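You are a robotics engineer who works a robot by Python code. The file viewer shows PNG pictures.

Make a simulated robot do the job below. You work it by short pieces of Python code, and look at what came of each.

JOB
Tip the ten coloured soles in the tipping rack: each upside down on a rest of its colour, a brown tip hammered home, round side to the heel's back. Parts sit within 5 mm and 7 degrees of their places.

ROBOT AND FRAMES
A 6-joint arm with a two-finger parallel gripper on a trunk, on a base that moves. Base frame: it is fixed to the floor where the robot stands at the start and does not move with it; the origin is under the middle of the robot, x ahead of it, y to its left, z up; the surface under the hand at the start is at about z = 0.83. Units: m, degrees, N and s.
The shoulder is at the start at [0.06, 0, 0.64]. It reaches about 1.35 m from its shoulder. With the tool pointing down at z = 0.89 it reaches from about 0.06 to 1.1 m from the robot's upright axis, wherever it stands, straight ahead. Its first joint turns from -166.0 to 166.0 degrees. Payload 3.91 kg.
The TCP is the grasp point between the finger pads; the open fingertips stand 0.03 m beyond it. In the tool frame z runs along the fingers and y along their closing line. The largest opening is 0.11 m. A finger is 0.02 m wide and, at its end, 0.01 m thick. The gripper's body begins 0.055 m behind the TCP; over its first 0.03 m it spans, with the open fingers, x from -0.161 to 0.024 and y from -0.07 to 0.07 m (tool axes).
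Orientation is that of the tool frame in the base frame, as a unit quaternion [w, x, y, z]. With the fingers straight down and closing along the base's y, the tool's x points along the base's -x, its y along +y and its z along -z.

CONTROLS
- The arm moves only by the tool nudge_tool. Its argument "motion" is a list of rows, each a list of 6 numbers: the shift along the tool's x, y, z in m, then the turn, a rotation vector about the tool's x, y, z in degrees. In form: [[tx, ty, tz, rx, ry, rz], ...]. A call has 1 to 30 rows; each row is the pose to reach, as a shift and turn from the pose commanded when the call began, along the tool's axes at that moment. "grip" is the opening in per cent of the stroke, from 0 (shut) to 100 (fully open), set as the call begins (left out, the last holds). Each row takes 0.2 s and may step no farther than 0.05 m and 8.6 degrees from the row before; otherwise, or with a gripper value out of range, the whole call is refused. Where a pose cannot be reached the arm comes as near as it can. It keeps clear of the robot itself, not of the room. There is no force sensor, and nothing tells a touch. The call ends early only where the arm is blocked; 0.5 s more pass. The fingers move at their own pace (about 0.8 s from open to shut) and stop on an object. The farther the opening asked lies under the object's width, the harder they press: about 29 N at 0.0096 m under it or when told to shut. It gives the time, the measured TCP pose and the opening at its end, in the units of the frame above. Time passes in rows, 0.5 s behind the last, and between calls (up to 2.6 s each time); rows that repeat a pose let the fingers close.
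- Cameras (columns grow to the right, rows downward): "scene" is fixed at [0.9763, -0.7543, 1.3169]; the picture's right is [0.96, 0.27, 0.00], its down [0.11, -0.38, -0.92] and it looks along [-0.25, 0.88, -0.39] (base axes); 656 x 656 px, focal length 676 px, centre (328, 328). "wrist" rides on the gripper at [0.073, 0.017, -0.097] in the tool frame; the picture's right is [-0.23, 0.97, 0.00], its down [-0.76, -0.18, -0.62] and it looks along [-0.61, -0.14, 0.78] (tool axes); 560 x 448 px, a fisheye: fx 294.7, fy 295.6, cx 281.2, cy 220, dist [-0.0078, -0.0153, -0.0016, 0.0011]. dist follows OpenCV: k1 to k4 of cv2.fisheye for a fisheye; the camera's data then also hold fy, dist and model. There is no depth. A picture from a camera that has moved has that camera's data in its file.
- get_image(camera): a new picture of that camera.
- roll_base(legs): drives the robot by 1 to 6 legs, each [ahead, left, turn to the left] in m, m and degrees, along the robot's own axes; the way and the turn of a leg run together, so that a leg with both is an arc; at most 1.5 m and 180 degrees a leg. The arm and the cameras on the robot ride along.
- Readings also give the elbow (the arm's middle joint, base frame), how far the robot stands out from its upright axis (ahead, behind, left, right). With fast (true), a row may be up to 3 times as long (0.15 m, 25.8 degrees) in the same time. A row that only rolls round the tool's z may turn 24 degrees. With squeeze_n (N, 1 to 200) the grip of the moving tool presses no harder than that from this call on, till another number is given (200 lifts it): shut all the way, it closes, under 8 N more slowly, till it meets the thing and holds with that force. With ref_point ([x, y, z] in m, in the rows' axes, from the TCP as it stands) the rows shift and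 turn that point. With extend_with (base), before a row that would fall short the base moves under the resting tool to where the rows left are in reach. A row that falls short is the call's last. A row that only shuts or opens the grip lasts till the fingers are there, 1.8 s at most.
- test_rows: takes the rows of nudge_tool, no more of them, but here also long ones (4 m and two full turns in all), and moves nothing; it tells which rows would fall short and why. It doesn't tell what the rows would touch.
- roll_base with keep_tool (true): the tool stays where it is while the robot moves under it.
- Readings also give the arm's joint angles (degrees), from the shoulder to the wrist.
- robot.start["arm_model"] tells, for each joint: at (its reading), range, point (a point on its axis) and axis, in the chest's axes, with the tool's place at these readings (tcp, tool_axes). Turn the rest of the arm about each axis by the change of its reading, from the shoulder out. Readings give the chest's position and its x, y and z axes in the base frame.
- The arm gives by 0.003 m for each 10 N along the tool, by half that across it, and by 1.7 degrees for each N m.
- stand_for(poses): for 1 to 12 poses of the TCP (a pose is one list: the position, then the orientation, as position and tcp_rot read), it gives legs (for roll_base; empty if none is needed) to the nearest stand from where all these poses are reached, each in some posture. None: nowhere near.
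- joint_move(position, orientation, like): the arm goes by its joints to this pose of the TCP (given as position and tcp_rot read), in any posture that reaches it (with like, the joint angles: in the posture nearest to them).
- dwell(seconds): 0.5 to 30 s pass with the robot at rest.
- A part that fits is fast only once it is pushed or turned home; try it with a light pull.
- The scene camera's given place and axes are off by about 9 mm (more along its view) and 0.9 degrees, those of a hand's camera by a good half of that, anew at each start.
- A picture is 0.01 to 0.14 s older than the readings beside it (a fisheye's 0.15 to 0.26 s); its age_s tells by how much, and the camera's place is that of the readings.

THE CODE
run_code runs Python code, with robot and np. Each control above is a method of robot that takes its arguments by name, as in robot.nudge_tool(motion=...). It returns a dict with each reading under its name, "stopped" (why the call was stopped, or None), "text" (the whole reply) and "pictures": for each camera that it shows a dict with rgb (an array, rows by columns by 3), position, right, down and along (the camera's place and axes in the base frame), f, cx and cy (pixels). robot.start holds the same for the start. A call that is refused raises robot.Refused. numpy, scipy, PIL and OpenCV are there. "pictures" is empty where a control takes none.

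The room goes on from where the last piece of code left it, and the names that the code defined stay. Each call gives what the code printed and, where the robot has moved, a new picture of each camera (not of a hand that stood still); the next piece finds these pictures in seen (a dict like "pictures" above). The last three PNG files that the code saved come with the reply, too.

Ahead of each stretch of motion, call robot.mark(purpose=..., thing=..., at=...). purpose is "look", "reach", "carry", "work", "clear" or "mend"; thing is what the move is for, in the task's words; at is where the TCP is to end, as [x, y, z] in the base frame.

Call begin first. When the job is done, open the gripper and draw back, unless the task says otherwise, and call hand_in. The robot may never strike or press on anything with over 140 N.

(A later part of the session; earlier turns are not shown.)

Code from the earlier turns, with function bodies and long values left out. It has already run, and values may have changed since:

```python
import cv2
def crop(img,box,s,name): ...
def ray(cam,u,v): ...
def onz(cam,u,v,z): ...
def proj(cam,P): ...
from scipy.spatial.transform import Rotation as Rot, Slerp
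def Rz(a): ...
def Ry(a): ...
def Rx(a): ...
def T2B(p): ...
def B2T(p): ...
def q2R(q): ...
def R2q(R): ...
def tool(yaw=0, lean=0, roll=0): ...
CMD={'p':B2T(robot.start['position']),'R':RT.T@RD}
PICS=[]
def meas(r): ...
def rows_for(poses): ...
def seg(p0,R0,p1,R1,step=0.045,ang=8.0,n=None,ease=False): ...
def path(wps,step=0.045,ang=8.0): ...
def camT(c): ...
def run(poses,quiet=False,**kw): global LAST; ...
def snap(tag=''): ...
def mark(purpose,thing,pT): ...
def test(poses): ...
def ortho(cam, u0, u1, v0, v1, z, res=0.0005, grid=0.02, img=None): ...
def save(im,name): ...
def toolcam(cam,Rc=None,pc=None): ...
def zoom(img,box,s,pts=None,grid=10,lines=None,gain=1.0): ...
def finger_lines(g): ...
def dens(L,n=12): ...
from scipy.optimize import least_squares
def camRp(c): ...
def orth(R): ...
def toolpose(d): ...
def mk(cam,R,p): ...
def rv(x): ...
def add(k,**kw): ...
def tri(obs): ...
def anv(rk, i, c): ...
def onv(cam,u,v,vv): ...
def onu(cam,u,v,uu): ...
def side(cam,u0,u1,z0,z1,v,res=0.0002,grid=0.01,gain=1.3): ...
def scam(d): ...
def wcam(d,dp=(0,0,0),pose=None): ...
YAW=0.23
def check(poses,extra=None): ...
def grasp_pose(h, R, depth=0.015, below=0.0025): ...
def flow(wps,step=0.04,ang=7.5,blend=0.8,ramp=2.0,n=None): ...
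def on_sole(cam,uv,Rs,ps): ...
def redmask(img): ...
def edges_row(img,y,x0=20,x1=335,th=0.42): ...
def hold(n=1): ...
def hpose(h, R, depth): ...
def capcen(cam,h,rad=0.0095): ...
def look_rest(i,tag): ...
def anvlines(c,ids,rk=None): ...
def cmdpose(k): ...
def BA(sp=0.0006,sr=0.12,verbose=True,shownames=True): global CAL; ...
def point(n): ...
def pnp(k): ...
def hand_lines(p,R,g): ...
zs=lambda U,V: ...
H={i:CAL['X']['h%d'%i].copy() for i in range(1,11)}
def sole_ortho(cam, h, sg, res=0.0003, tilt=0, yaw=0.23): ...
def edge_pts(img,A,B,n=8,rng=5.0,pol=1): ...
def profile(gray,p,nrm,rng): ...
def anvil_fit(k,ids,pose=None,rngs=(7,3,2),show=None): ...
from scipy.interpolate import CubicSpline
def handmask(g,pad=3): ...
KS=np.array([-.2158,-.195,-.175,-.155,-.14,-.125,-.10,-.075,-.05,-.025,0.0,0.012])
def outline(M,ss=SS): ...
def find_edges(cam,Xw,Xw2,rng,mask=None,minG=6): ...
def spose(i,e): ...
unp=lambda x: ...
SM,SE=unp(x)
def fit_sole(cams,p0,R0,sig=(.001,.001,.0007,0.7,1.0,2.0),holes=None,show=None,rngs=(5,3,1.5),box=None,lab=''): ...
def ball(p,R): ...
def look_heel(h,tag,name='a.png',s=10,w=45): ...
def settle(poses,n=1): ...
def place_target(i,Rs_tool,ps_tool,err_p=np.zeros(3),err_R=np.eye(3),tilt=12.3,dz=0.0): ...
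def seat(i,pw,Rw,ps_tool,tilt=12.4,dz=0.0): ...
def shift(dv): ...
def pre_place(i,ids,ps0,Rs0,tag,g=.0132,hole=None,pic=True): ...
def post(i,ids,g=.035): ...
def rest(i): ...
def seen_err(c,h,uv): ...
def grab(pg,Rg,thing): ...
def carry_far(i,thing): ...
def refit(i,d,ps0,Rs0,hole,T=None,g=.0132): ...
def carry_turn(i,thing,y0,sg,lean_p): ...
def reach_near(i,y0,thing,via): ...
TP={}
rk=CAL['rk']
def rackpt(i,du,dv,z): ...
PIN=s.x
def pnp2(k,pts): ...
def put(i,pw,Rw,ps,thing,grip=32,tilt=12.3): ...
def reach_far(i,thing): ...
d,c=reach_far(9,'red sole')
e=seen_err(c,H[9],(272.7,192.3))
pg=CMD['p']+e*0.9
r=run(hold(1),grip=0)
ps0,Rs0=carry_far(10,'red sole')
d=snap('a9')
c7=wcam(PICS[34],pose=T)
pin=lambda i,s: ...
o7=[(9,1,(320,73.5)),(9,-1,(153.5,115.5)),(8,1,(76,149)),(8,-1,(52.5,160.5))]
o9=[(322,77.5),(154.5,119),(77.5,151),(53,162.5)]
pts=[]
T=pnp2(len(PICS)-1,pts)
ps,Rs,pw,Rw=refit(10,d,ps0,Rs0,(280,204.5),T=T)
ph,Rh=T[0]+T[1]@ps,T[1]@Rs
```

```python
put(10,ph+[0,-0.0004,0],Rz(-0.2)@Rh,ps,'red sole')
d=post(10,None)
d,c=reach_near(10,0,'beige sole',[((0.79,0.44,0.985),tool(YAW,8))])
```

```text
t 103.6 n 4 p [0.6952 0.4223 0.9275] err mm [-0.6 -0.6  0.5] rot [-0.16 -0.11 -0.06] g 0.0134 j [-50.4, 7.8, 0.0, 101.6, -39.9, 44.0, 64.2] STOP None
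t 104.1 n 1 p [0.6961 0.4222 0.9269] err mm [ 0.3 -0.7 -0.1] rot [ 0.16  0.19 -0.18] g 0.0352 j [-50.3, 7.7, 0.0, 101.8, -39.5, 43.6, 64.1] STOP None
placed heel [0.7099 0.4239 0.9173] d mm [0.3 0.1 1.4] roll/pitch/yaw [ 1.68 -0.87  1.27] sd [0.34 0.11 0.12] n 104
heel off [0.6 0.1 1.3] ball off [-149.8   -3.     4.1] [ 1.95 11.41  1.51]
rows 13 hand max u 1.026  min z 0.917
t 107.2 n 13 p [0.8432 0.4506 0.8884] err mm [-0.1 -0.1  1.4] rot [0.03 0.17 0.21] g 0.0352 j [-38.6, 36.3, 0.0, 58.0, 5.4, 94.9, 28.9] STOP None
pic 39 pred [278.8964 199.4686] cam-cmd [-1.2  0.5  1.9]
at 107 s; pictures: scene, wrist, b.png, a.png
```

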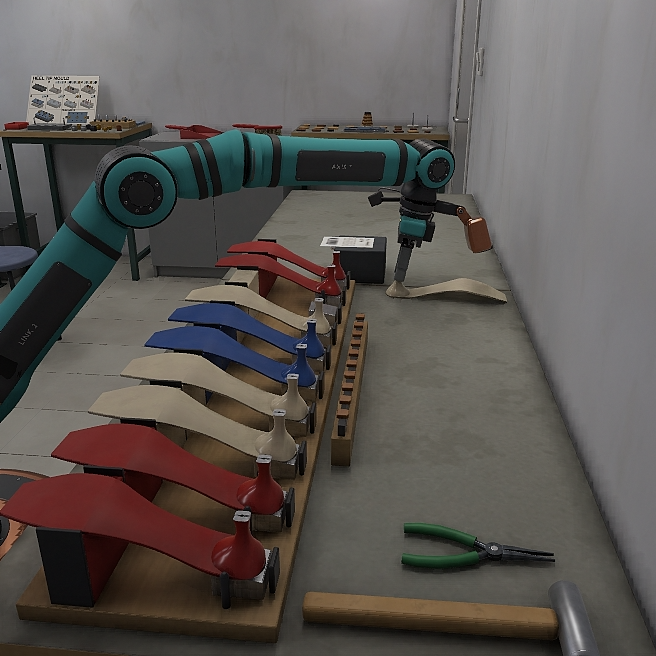

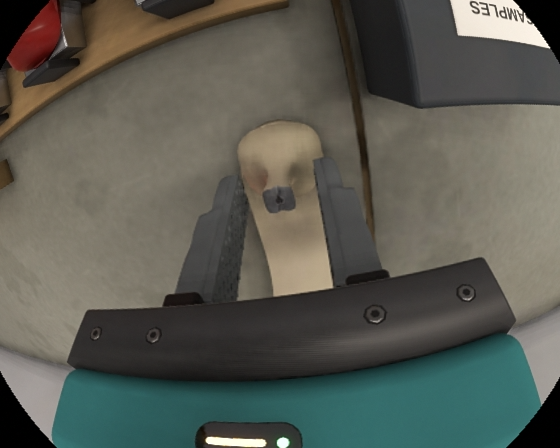

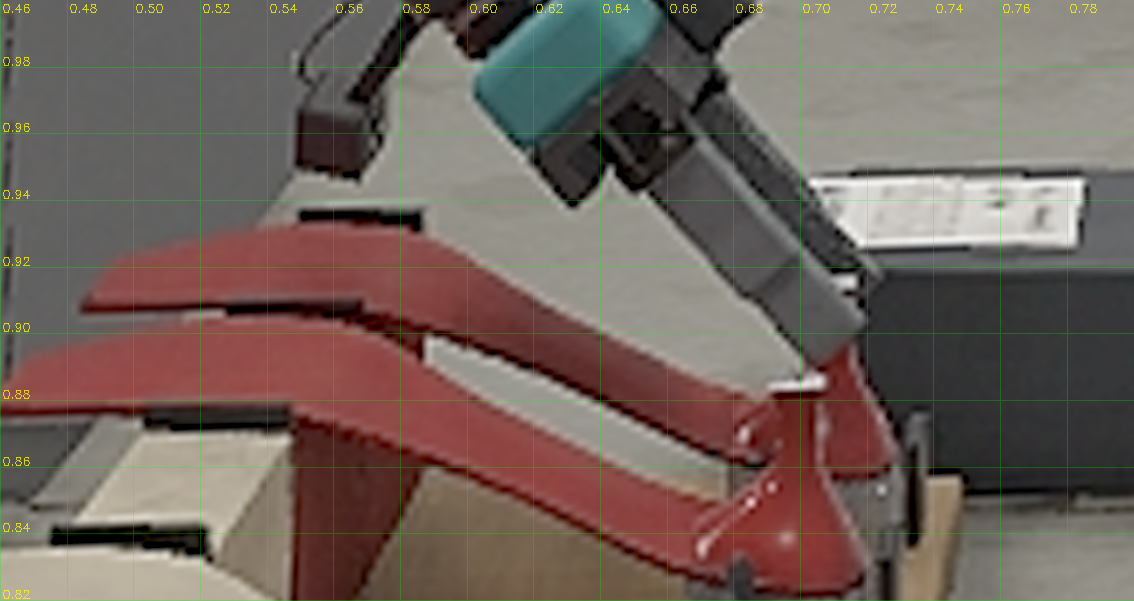

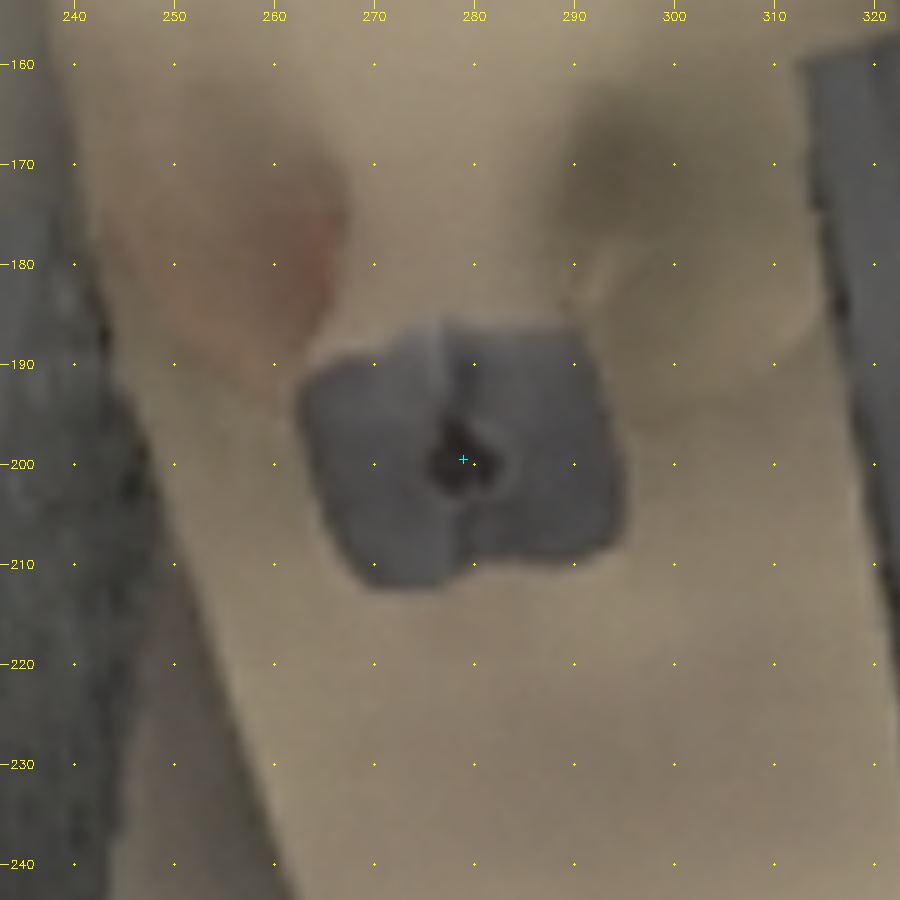

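```python
r=run(hold(1),grip=0); assert 0.012<r['grip_width']<0.014
ps0,Rs0=carry_turn(8,'beige sole',0,1,1.6)
d=snap('a10'); c=wcam(d,pose=(CMD['p'],CMD['R']))
pp_=[pin(i,s) for i in(7,8,9) for s in(-1,1)]+[rest(i) for i in(7,9)]+[anv(rk,8,'c'),anv(rk,8,'d')]
save(zoom(c['rgb'],(80,60,490,260),4,gain=1.2,pts=proj(c,np.array(pp_))),'a.png')
save(side(scam(d),0.46,0.80,0.82,1.0,rest(8)[1],res=0.0003,grid=0.02,gain=1.5),'c.png'); print(proj(c,np.array(pp_)))
```

```text
t 108.0 n 1 p [0.8437 0.4502 0.8885] err mm [ 0.3 -0.5  1.5] rot [0.03 0.17 0.21] g 0.013 j [-38.6, 36.4, 0.0, 57.9, 5.4, 95.1, 28.9] STOP None
rows 21 hand max u 1.020  min z 0.926
t 113.0 n 23 p [0.712  0.2418 0.9491] err mm [2.1 2.  1.1] rot [-0.2   0.14  0.06] g 0.013 j [-30.4, 10.6, 0.0, 90.2, 0.4, 80.6, -159.3] STOP None
[[459.9905 135.8287]
 [375.1862 146.7283]
 [332.1976 153.6623]
 [235.1998 172.4967]
 [196.1013 181.3399]
 [123.7278 199.7645]
 [448.8486 152.1809]
 [128.4215 212.2997]
 [239.6223 116.5538]
 [305.5168 102.4432]]
at 113 s; pictures: scene, wrist, a.png, c.png
```

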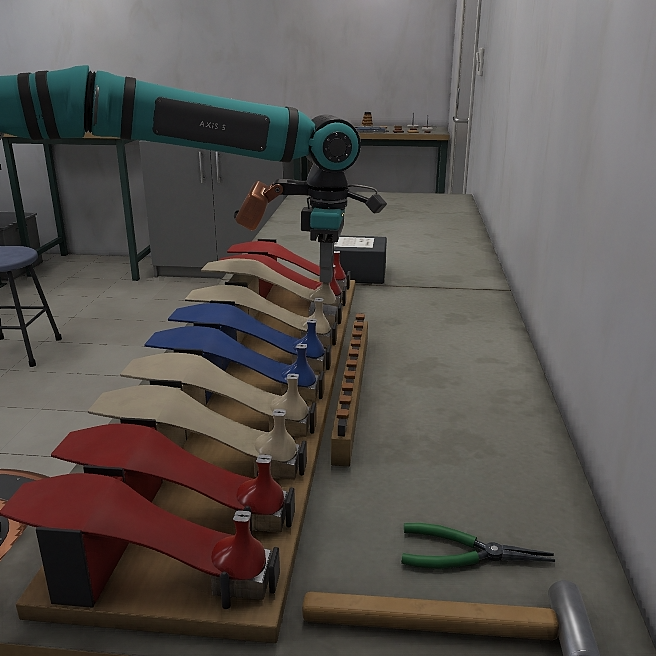

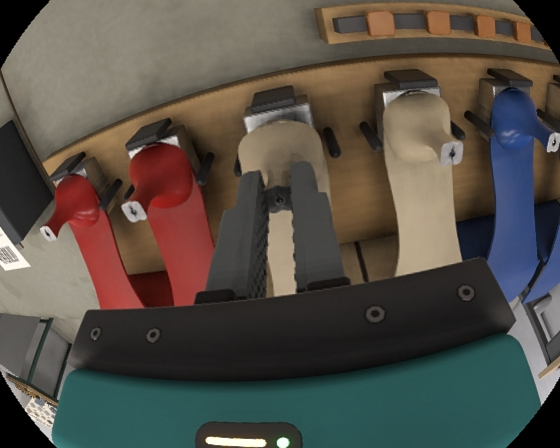

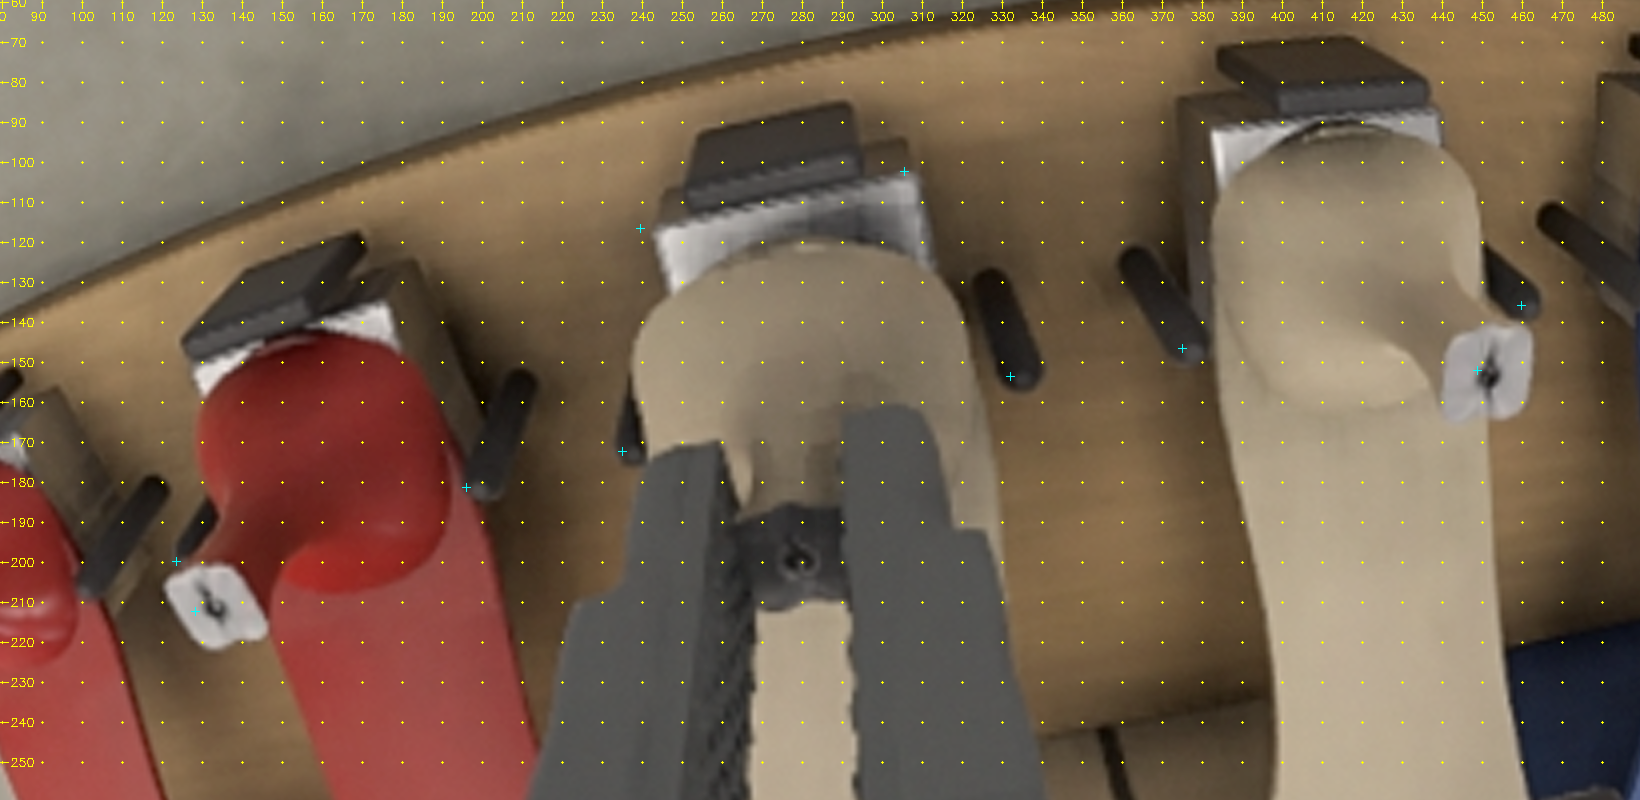

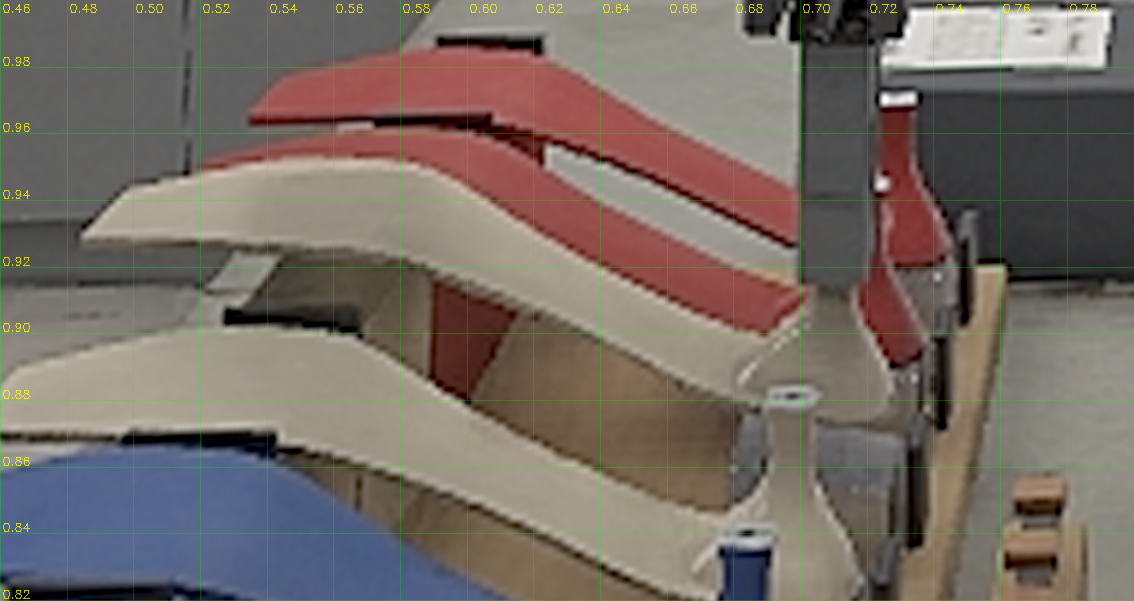

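```python
pts=[(pin(7,-1),(461,136)),(pin(7,1),(377.3,147.3)),(pin(8,-1),(335.5,153.3)),(pin(8,1),(238,172)),(pin(9,-1),(200.5,180.8)),(pin(10,-1),(102,206)),(anv(rk,8,'c'),(243.3,116.3)),(anv(rk,8,'d'),(308.8,102.5)),
 (anv(rk,7,'c'),(382.2,91.5)),(anv(rk,7,'d'),(439,86.3)),(anv(rk,9,'d'),(176.8,135.3))]
T=pnp2(len(PICS)-1,pts)
ps=np.array([0,0,.016]); ps=ps+seen_err(mk(d['w'],CAL['Rc'],CAL['pc']),ps,(279.3,199.6))
ph,Rh=T[0]+T[1]@ps,T[1]@Rs0; print((ph-rest(8))*1e3,Rot.from_matrix(Rh).as_euler('xyz',degrees=True))
put(8,ph,Rz(0.4)@Rh,ps,'beige sole')
d=post(8,None)
save(zoom(d['w']['rgb'],(0,0,560,310),3,gain=1.2),'a.png')
```

```text
40 rot [ 0.05  0.04 -0.09] mm [1.2 2.  1.7] res [ 0.1 -0.2  0.2 -0.8 -0.4  0.1  1.  -0.  -0.5 -0.1 -0.   0.3  0.   0.2 -0.1  0.1 -0.4  0.3  0.2  0.6 -0.  -0.6]
[ 0.5663  1.8086 17.7453] [ 0.0523 12.6407  0.152 ]
t 114.0 n 4 p [0.711  0.2398 0.9326] err mm [1.7 1.8 2.3] rot [ 0.08 -0.23 -0.2 ] g 0.013 j [-30.2, 10.4, 0.0, 92.2, 0.3, 78.2, -158.9] STOP None
t 114.7 n 1 p [0.7099 0.2387 0.9298] err mm [ 0.6  0.7 -0.5] rot [ 0.08 -0.23 -0.2 ] g 0.0352 j [-30.2, 10.4, 0.0, 92.5, 0.4, 78.0, -158.9] STOP None
placed heel [0.7094 0.2371 0.9162] d mm [-0.6 -2.8  0. ] roll/pitch/yaw [ 0.34  0.08 -0.57] sd [0.27 0.26 0.45] n 92
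heel off [-0.6 -2.8  0.2] ball off [-150.9   -1.8    5.5] [ 0.21 12.38 -0.35]
at 115 s; pictures: scene, wrist, b.png, a.png
```

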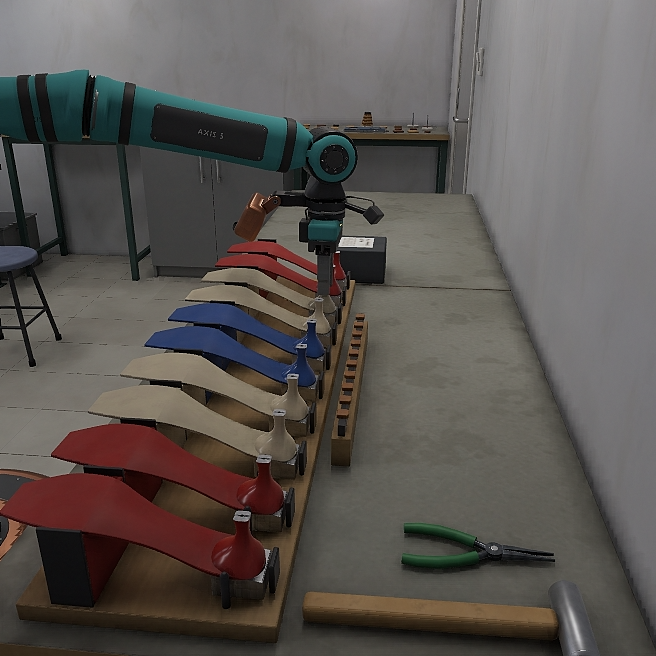

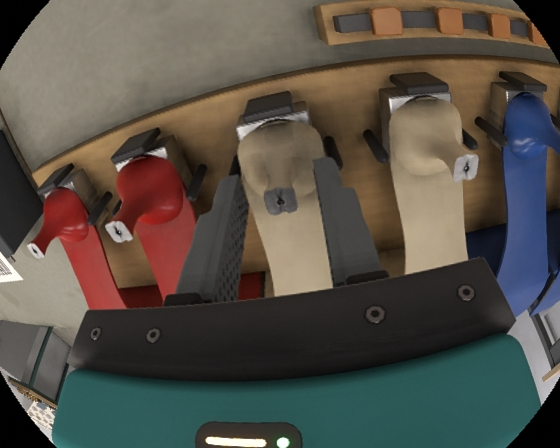

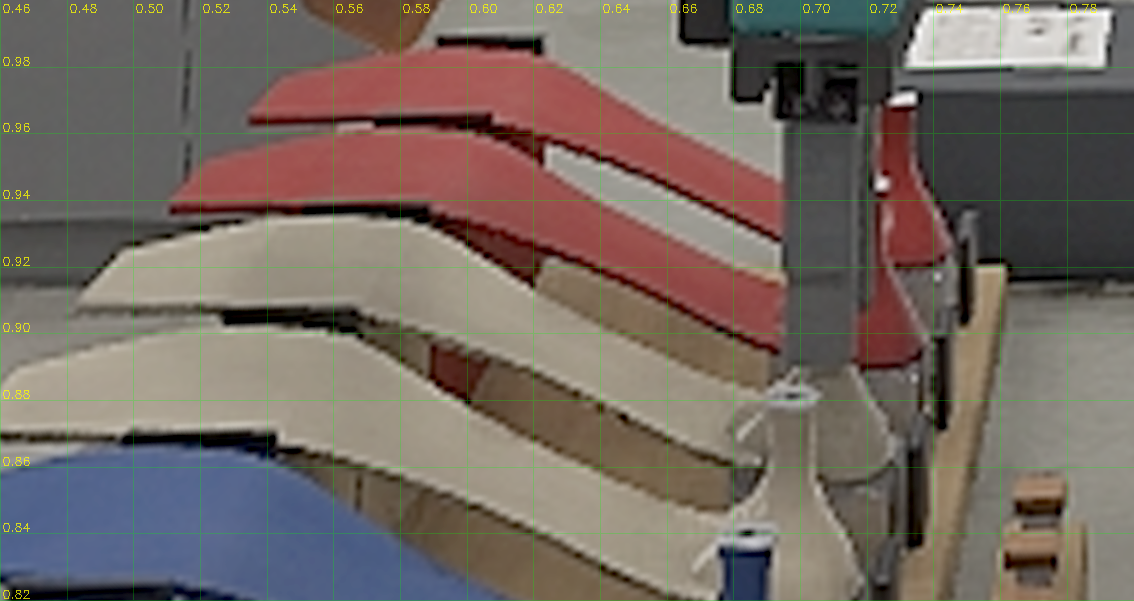

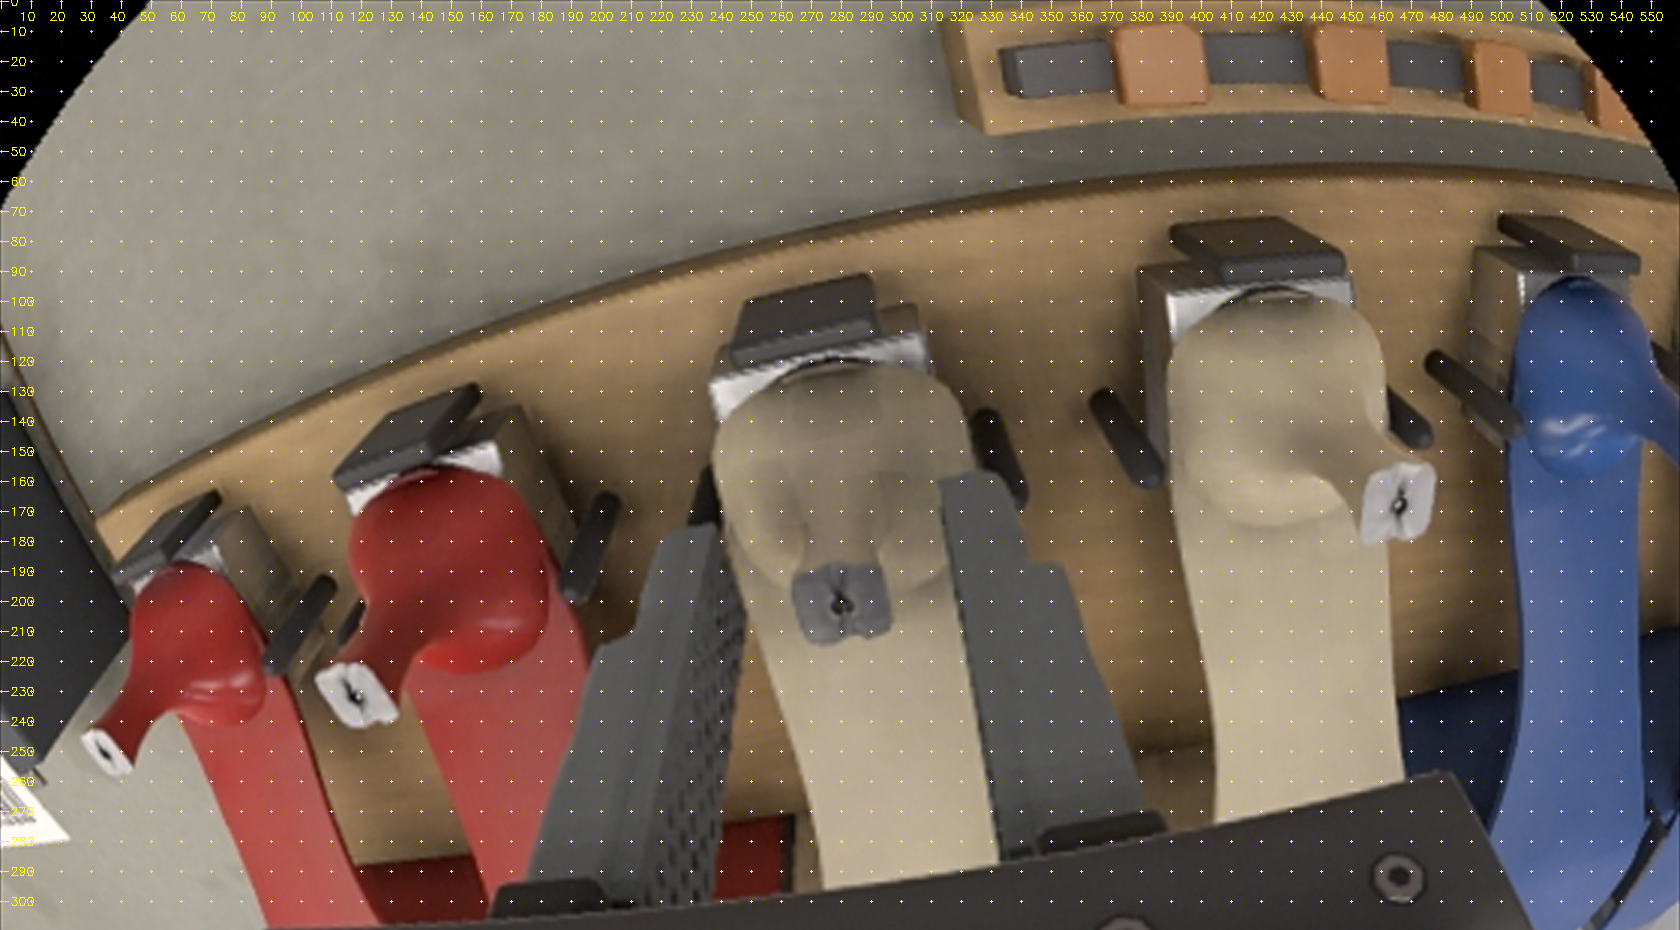

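```python
TP[40]=T
for k in(8,9,10,1,2): TP[k]=CAL['TT'][k]
TP[27]=(PICS[27]['cp']+[0.001,0.001,0],PICS[27]['cR'])
CW={k:wcam(PICS[k],pose=TP[k]) for k in TP}
a=tri([(CW[28],(207,54.5)),(CW[40],(380,24)),(CW[1],(223.3,96))]); print(a)
b=tri([(CW[8],(71,121)),(CW[17],(436,210)),(CW[2],(147.5,123))]); print(b)
zt=0.88
ims=[]
for k in(28,8,9,2):
    ims.append(ortho(CW[k],0.765,0.795,-0.19,0.20,zt,0.00024,0))
save(np.vstack(ims),'a.png')
```

```text
[0.7761 0.1724 0.8811]
[ 0.7776 -0.1161  0.8803]
at 115 s; pictures: a.png
```

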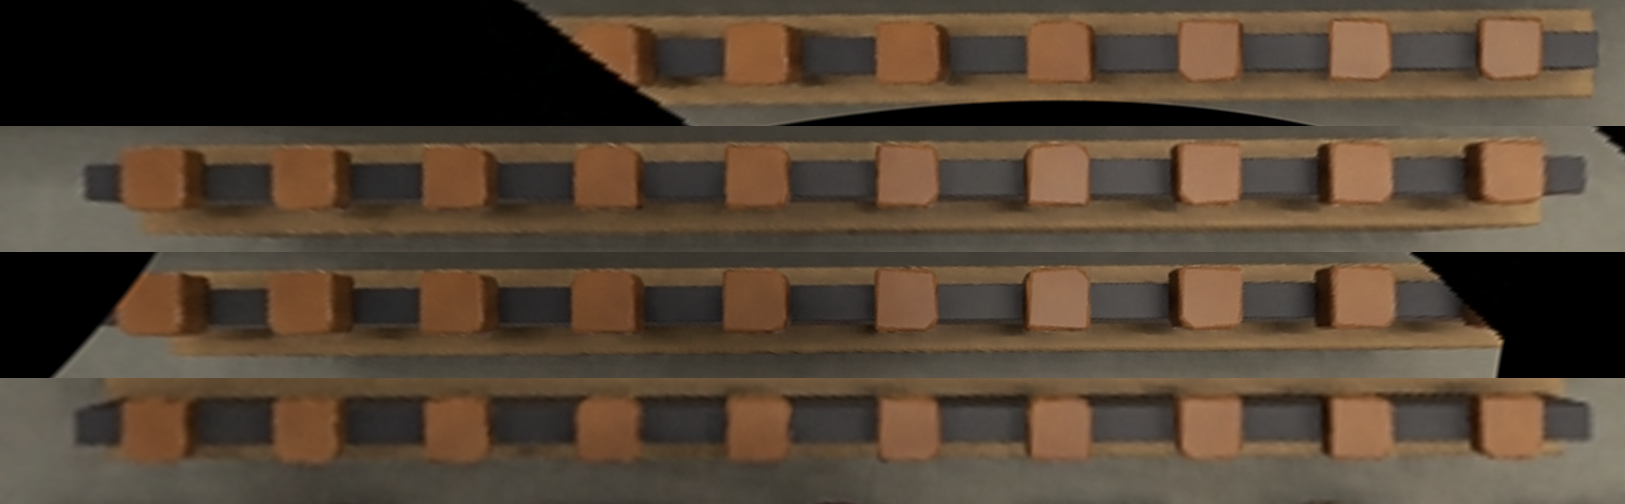

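```python
TIP={j:np.array([0.7778-0.0018*(j-1)/9,-0.1521+(j-1)*0.03606,0.8805]) for j in range(1,11)}
def tipimg(c,t,res=0.0001,h=0.012):
    im=ortho(c,t[0]-h,t[0]+h-1e-6,t[1]-h,t[1]+h-1e-6,t[2],res,0); return cv2.resize(im,(int(2*h/res),)*2)
def stretch(im):
    f=im.astype(float); return np.clip((f-30)*1.45,0,255).astype(np.uint8)
save(stretch(np.vstack([np.hstack([tipimg(CW[k],TIP[j],0.000075) for j in range(6,11)]) for k in(28,29,27,9)])),'a.png')
CW[3]=None
save(stretch(np.vstack([np.hstack([tipimg(CW[k],TIP[j],0.000075) for j in range(1,6)]) for k in(9,8,17,18)])),'b.png')
```

```text
at 115 s; pictures: a.png, b.png
```

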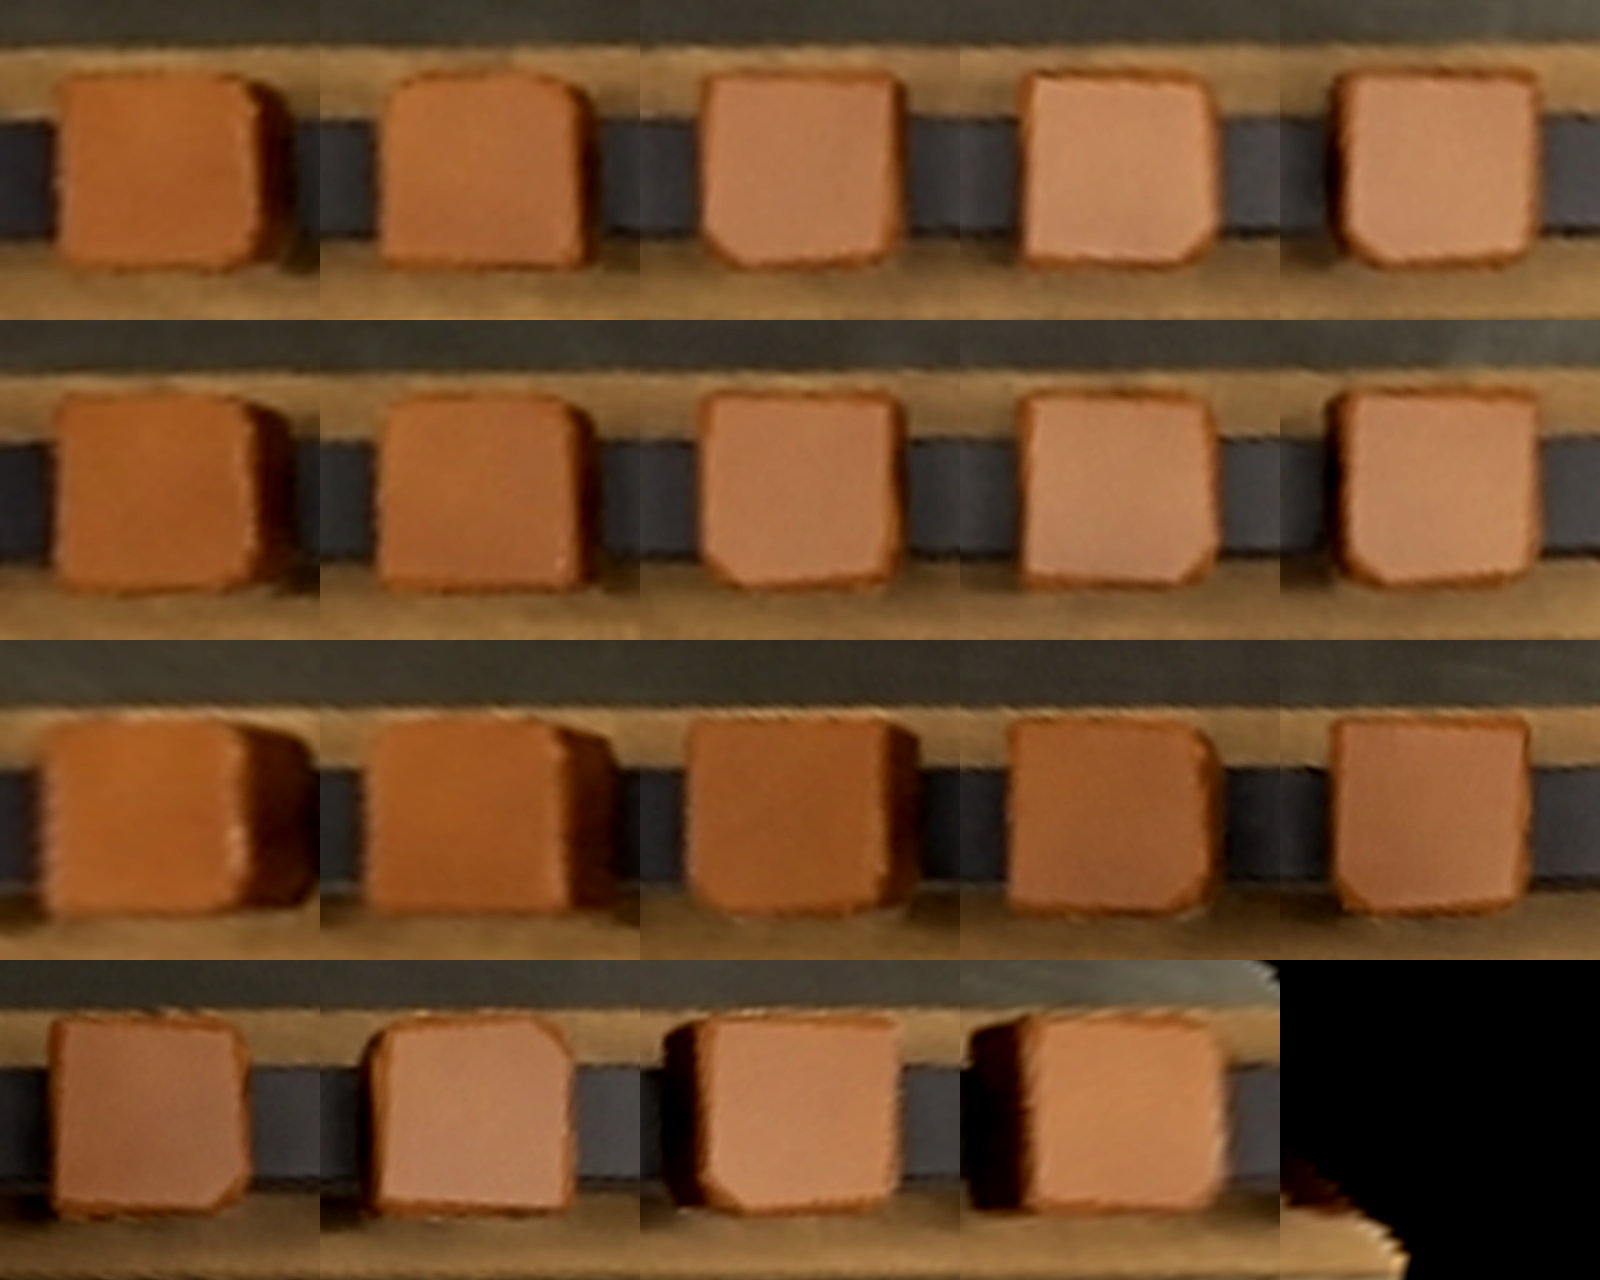

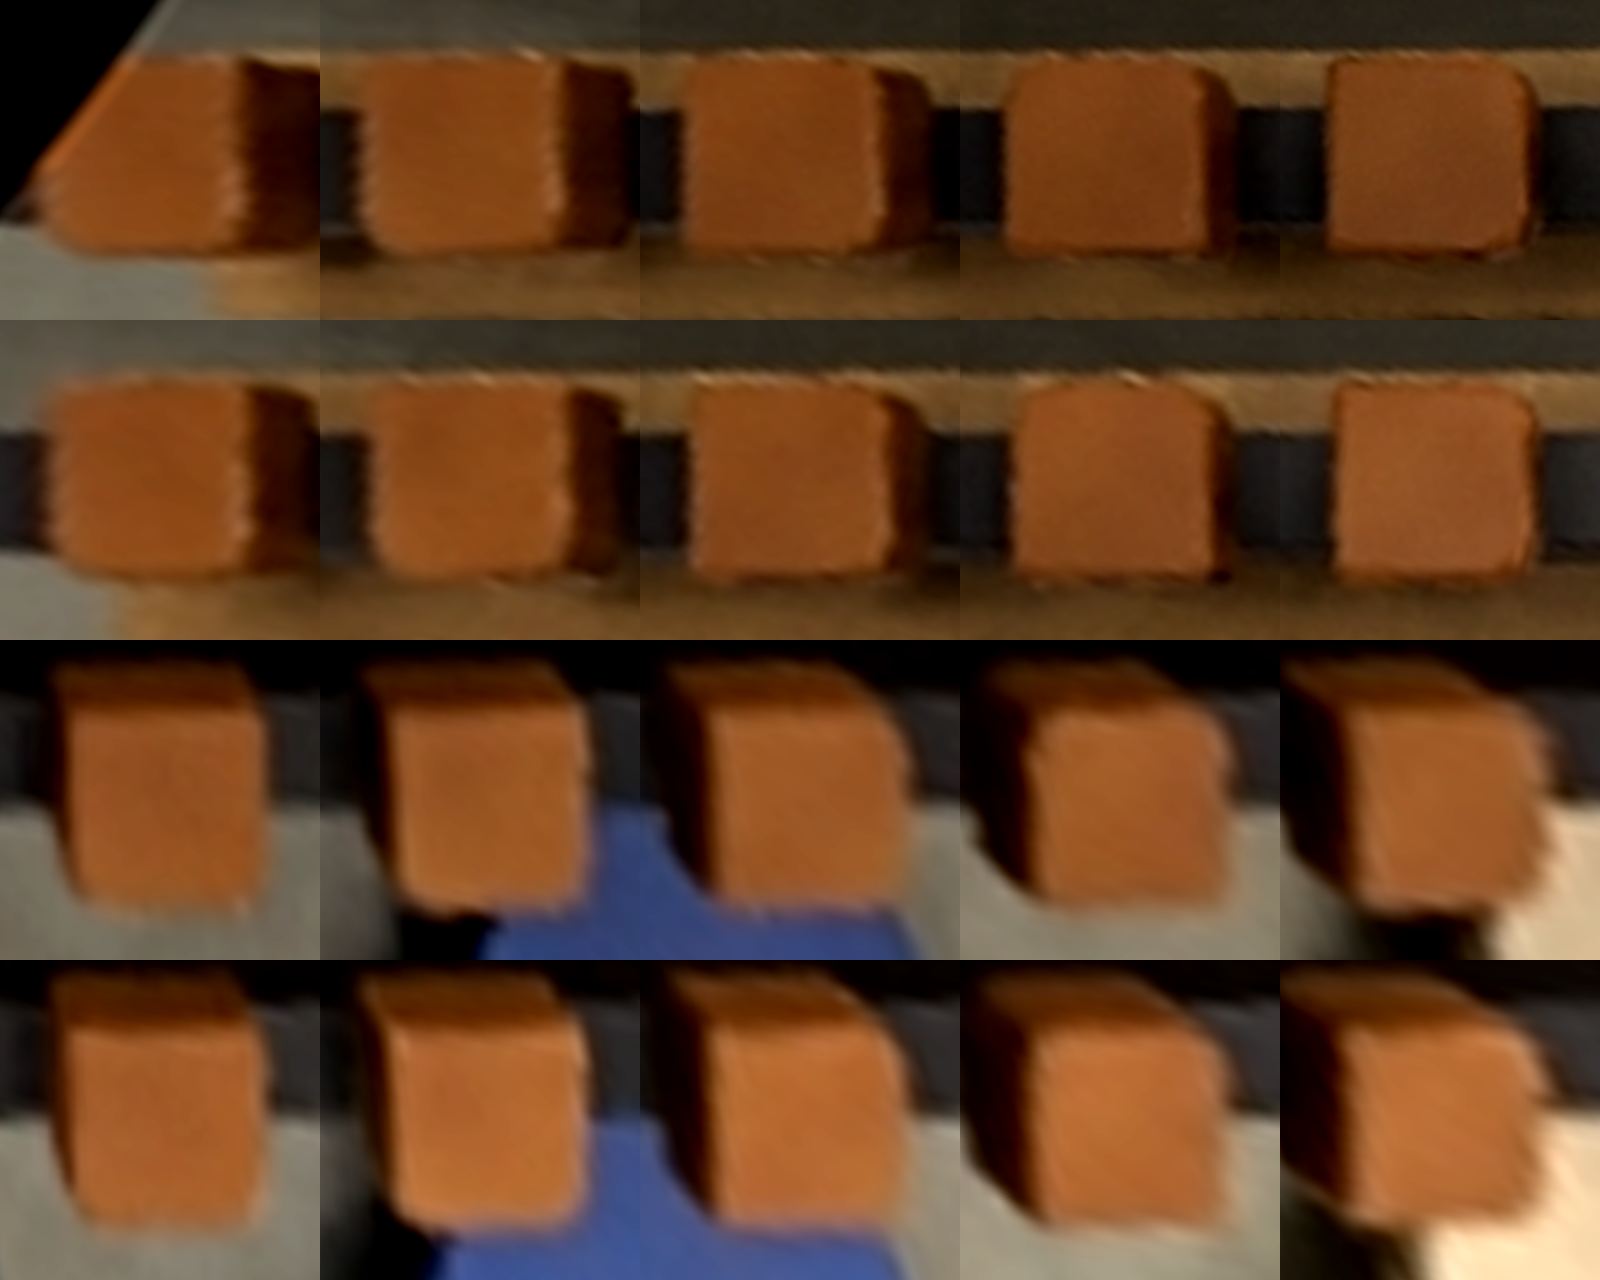

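```python
for k,dd in enumerate(PICS): print(k,dd['tag'],end='; ')
ROUND={1:0,2:0,3:90,4:180,5:90,6:90,7:180,8:0,9:90,10:0}
PLACED={1:8,2:14,3:18,5:23,4:26,7:29,6:32,9:35,10:38,8:41}
TAKEN={}   # tip -> first picture in which it is gone from the strip
MAP=dict(rk=CAL['rk'].copy(),base=np.array([0.0402,0.8405]),strip=np.array([0.7769,0.3,0.012,0.8598,0.0045,0.875,0.00725,0.8805]),
  tips=np.array([TIP[j][:2] for j in range(1,11)]),soles=np.array([[*rest(i)[:2],0.6] for i in range(1,11)]),sz=np.array([0.916,12.2]),
  wl=SM['wl'].copy(),wr=SM['wr'].copy(),z=SM['z'].copy(),cam=np.zeros(6))
CAL0=dict(Rc=CAL['Rc'].copy(),pc=CAL['pc'].copy())
SSM=np.linspace(-.205,-.01,27)
BSP=np.stack([CubicSpline(KS,np.eye(len(KS))[j])(SSM) for j in range(len(KS))],1)
def map_points(M):
    """points, tangents, outward normals, kind, index"""
    P=[];Tn=[];N=[];K=[];I=[]
    def put_(p,t,n,k,i):
        p=np.atleast_2d(p); P.append(p); Tn.append(np.broadcast_to(t,p.shape)); N.append(np.broadcast_to(n,p.shape)); K.extend([k]*len(p)); I.extend([i]*len(p))
    rk=M['rk']; Rr=Rz(rk[2]); o=np.array([rk[0],rk[1],0]); ex,ey=Rr[:,0],Rr[:,1]; ez=np.array([0,0,1.])
    z=BSP@M['z']; ol=[np.stack([SSM,BSP@M[w],z],1) for w in('wl','wr')]
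    for i in range(1,11):
        R=Rz(M['soles'][i-1,2])@Ry(M['sz'][1]); p=np.r_[M['soles'][i-1,:2],M['sz'][0]]
        for sg,O in zip((-1,1),ol):
            Q=p+O@R.T; put_(Q,np.gradient(Q,axis=0),sg*R[:,1],0,i)
        c=o+ey*(i-5.5)*rk[3]; sl=(rk[7]-rk[6])/(2*rk[4]); zm=(rk[6]+rk[7])/2
        t=np.linspace(-.7,.7,5)[:,None]; put_(c-ex*rk[4]+ey*rk[5]*t+ez*rk[6],ey,-ex,1,i)
        t=np.array([-.8,.2,.45,.7])[:,None]
        for sg in(-1,1): put_(c+(ex+ez*sl)*rk[4]*t+sg*ey*rk[5]+ez*zm,ex,sg*ey,1,i)
    t=np.arange(-.45,.451,.012)[:,None]; put_(o+ex*M['base'][0]+ey*t+ez*M['base'][1],ey,ex,2,0)
    s=M['strip']; Rs=Rz(s[1]); sx,sy=Rs[:,0],Rs[:,1]; so=np.array([s[0],0.01,0])
    t=(np.r_[[(j-5)*0.03606+q for j in range(1,10) for q in(-.006,0,.006)],-.178,.178])[:,None]
    for sg in(-1,1):
        put_(so+sg*sx*s[2]+sy*t+ez*s[3],sy,sg*sx,3,0); put_(so+sg*sx*s[4]+sy*t+ez*s[5],sy,sg*sx,4,0)
    t=np.array([-.003,0,.003])[:,None]
    for j in range(1,11):
        c=np.r_[M['tips'][j-1],s[7]]
        for a,b in((sx,sy),(-sx,sy),(sy,sx),(-sy,sx)): put_(c+a*s[6]+b*t,b,a,5,j)
    return np.vstack(P),np.vstack(Tn),np.vstack(N),np.array(K),np.array(I)
def mcam(M,dd,p,R):
    Rc=CAL0['Rc']@rv(M['cam'][:3]); pc=CAL0['pc']+M['cam'][3:]; return mk(dd['w'],R@Rc,p+R@pc)
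def visible(k,cam,mp):
    P,Tn,N,K,I=mp; pl=np.array([PLACED.get(i,999)<=k for i in range(11)]); gone=np.array([TAKEN.get(i,999)<=k for i in range(11)])
    v=cam['position']-P; dist=np.linalg.norm(v,axis=1); face=(v*N).sum(1)/dist
    ok=(dist<0.36)&(v[:,2]/dist>0.3)
    ok&=~((K==0)&(~pl[I]|(face*0.003/dist*295>0.6)))
    ok&=~((K==1)&pl[I]); ok&=~((K==5)&gone[I])
    ok&=~((K==3)&(face<-0.2))      # far edge of the strip's foot hides behind the ridge
    return np.nonzero(ok)[0]
def prior_pose(k):
    dd=PICS[k]; pc,Rc=cmdpose(k); pr,Rr=toolpose(dd); pl=dd['log']['p'] if dd['log'] else pr
    return 0.4*pc+0.3*pr+0.3*pl, Rc@rv(0.4*Rot.from_matrix(Rc.T@Rr).as_rotvec(degrees=True))
def gw(k): return PICS[k]['log']['g'] if PICS[k]['log'] else .1102
def measure(k,cam,mp,rng,mask):
    idx=visible(k,cam,mp); P,Tn=mp[0][idx],mp[1][idx]
    ok,Q,nr=find_edges(cam,P,P+Tn/np.linalg.norm(Tn,axis=1)[:,None]*0.001,rng,mask,minG=7); return idx[ok],Q,nr
def locate(k,start=None,rngs=(4,2.5,1.5),show=None,verbose=True,extra=None):
    dd=PICS[k]; p,R=prior_pose(k); mp=map_points(MAP); mask=handmask(gw(k)); e=np.zeros(6)
    if start is not None: e=np.r_[Rot.from_matrix(start[1]@R.T).as_rotvec(degrees=True),start[0]-p]
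    cam=lambda e:mcam(MAP,dd,p+e[3:],rv(e[:3])@R)
    for rng in rngs:
        idx,Q,nr=measure(k,cam(e),mp,rng,mask)
        def f(e):
            c=cam(e); r=[((proj(c,mp[0][idx])-Q)*nr).sum(1)/0.5]
            if extra: r+=[(proj(c,a)[0]-b)/0.3 for a,b in extra]
            return np.concatenate(r+[e[:3]/0.25,e[3:]/0.0012])
        s=least_squares(f,e,x_scale=[.1]*3+[.001]*3,loss='cauchy'); e=s.x
    sd=np.sqrt(np.diag(np.linalg.inv(s.jac.T@s.jac))); pt,Rt=p+e[3:],rv(e[:3])@R; pc,Rc=cmdpose(k); rr=s.fun[:len(idx)]*.5
    if verbose: print(k,dd['tag'],'n',len(idx),'inl',int((np.abs(rr)<0.6).sum()),'true-cmd rot',np.round(Rot.from_matrix(Rt@Rc.T).as_rotvec(degrees=True),2),'mm',np.round((pt-pc)*1e3,1),'sd',np.round(sd[3:]*1e3,1),'prior',np.round((p-pc)*1e3,1))
    if show:
        im=zoom(dd['w']['rgb'],(0,0,560,310),3,grid=0)
        for q,r_ in zip(proj(cam(e),mp[0][idx]),rr): cv2.circle(im,(int(round((q[0]+.5)*3-.5)),int(round((q[1]+.5)*3-.5))),2,(0,255,0) if abs(r_)<0.6 else (255,0,255),-1)
        save(im,show)
    return pt,Rt
KK=[1,8,9,10,14,17,18,22,23,26,27,28,29,31,32,34,35,38,40,41]
LOC={}
for k in KK: LOC[k]=locate(k,start=TP.get(k),show={29:'a.png',32:'b.png'}.get(k))
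```

```text
0 start; 1 v1; 2 v2; 3 pre1; 4 g1; 5 l1; 6 a1; 7 p1; 8 pre4; 9 g4; 10 l4; 11 p4; 12 p4b; 13 p4c; 14 rel4; 15 pre2; 16 g2; 17 a2; 18 rel2; 19 pre3; 20 g3; 21 l3; 22 a3; 23 rel5; 24 pre5; 25 a5; 26 rel4; 27 pre6; 28 a6; 29 rel7; 30 pre8; 31 a8; 32 rel6; 33 pre7; 34 a7; 35 rel9; 36 pre9; 37 a9; 38 rel10; 39 pre10; 40 a10; 41 rel8; 1 v1 n 181 inl 159 true-cmd rot [-0.07 -0.15 -0.  ] mm [-0.   0.7 -1.1] sd [0.7 0.5 0.4] prior [ 0.2 -0.2 -0.2]
8 pre4 n 257 inl 213 true-cmd rot [-0.12  1.44 -0.19] mm [ 1.2  0.1 -1.9] sd [0.1 0.1 0.2] prior [-0.3 -0.1  0.1]
9 g4 n 221 inl 171 true-cmd rot [-0.17  1.56 -0.2 ] mm [ 1.2  1.  -2.4] sd [0.1 0.1 0.2] prior [ 0.5  1.1 -0.1]
10 l4 n 290 inl 250 true-cmd rot [-0.03  1.38 -0.19] mm [ 1.7  0.  -3.2] sd [0.3 0.2 0.3] prior [-0.2 -0.7 -0.2]
14 rel4 n 131 inl 102 true-cmd rot [ 0.23  0.81 -0.13] mm [0.5 0.9 0. ] sd [0.2 0.2 0.2] prior [ 0.3  1.4 -0.2]
17 a2 n 181 inl 151 true-cmd rot [ 0.02  0.65 -0.55] mm [ 3.8  0.1 -1. ] sd [0.3 0.2 0.2] prior [ 1.2 -0.3 -0.6]
18 rel2 n 185 inl 148 true-cmd rot [-0.22  0.56 -0.03] mm [ 2.4  0.8 -0.8] sd [0.2 0.1 0.2] prior [ 1.3  0.1 -0.5]
22 a3 n 223 inl 181 true-cmd rot [-0.14  0.54 -0.13] mm [1.5 0.4 1.4] sd [0.2 0.2 0.1] prior [-0.1  0.2 -0.1]
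23 rel5 n 134 inl 89 true-cmd rot [0.27 0.27 0.56] mm [ 1.6 -0.8 -1.5] sd [0.3 0.1 0.2] prior [-0.4 -0.3 -0.1]
26 rel4 n 137 inl 100 true-cmd rot [ 0.14  0.59 -0.25] mm [-0.  -0.1  0.1] sd [0.3 0.1 0.2] prior [ 0.1 -0.5  0.1]
27 pre6 n 151 inl 113 true-cmd rot [ 0.09  1.1  -0.07] mm [ 0.4  1.9 -1.2] sd [0.1 0.1 0.5] prior [0.5 0.4 0.3]
28 a6 n 242 inl 195 true-cmd rot [ 0.08  0.64 -0.5 ] mm [0.6 0.5 0.2] sd [0.2 0.1 0.1] prior [ 0.5  0.9 -0.6]
29 rel7 n 227 inl 190 true-cmd rot [-0.01  0.98  0.09] mm [-0.   0.6 -0.3] sd [0.1 0.1 0.1] prior [ 0.2  1.  -0.7]
31 a8 n 215 inl 170 true-cmd rot [0.01 0.71 0.53] mm [ 0.1 -2.8  2.4] sd [0.2 0.2 0.1] prior [-0.5 -1.7  1.4]
32 rel6 n 199 inl 160 true-cmd rot [-0.22  0.97  0.02] mm [ 0.2 -0.4  0. ] sd [0.1 0.1 0.1] prior [-0.4 -0.2  0. ]
34 a7 n 59 inl 38 true-cmd rot [ 0.03  0.07 -0.04] mm [0.9 0.9 0.6] sd [0.3 0.4 0.2] prior [ 0.6  0.6 -0.3]
35 rel9 n 57 inl 43 true-cmd rot [-0.04 -0.08  0.38] mm [ 1.5 -0.9 -0.8] sd [0.3 0.1 0.2] prior [ 0.1 -0.3 -0.1]
38 rel10 n 49 inl 38 true-cmd rot [ 0.17  0.06 -0.25] mm [ 0.5 -1.4 -0.5] sd [0.4 0.1 0.3] prior [-0.1 -0.4 -0.1]
40 a10 n 174 inl 144 true-cmd rot [-0.12  0.44  0.1 ] mm [1.  2.7 1.4] sd [0.2 0.2 0.2] prior [1.2 2.  0.7]
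41 rel8 n 144 inl 112 true-cmd rot [ 0.06  0.4  -0.15] mm [-0.5  2.1  0.2] sd [0.2 0.2 0.2] prior [ 0.7  1.6 -0. ]
at 115 s; pictures: a.png, b.png
```

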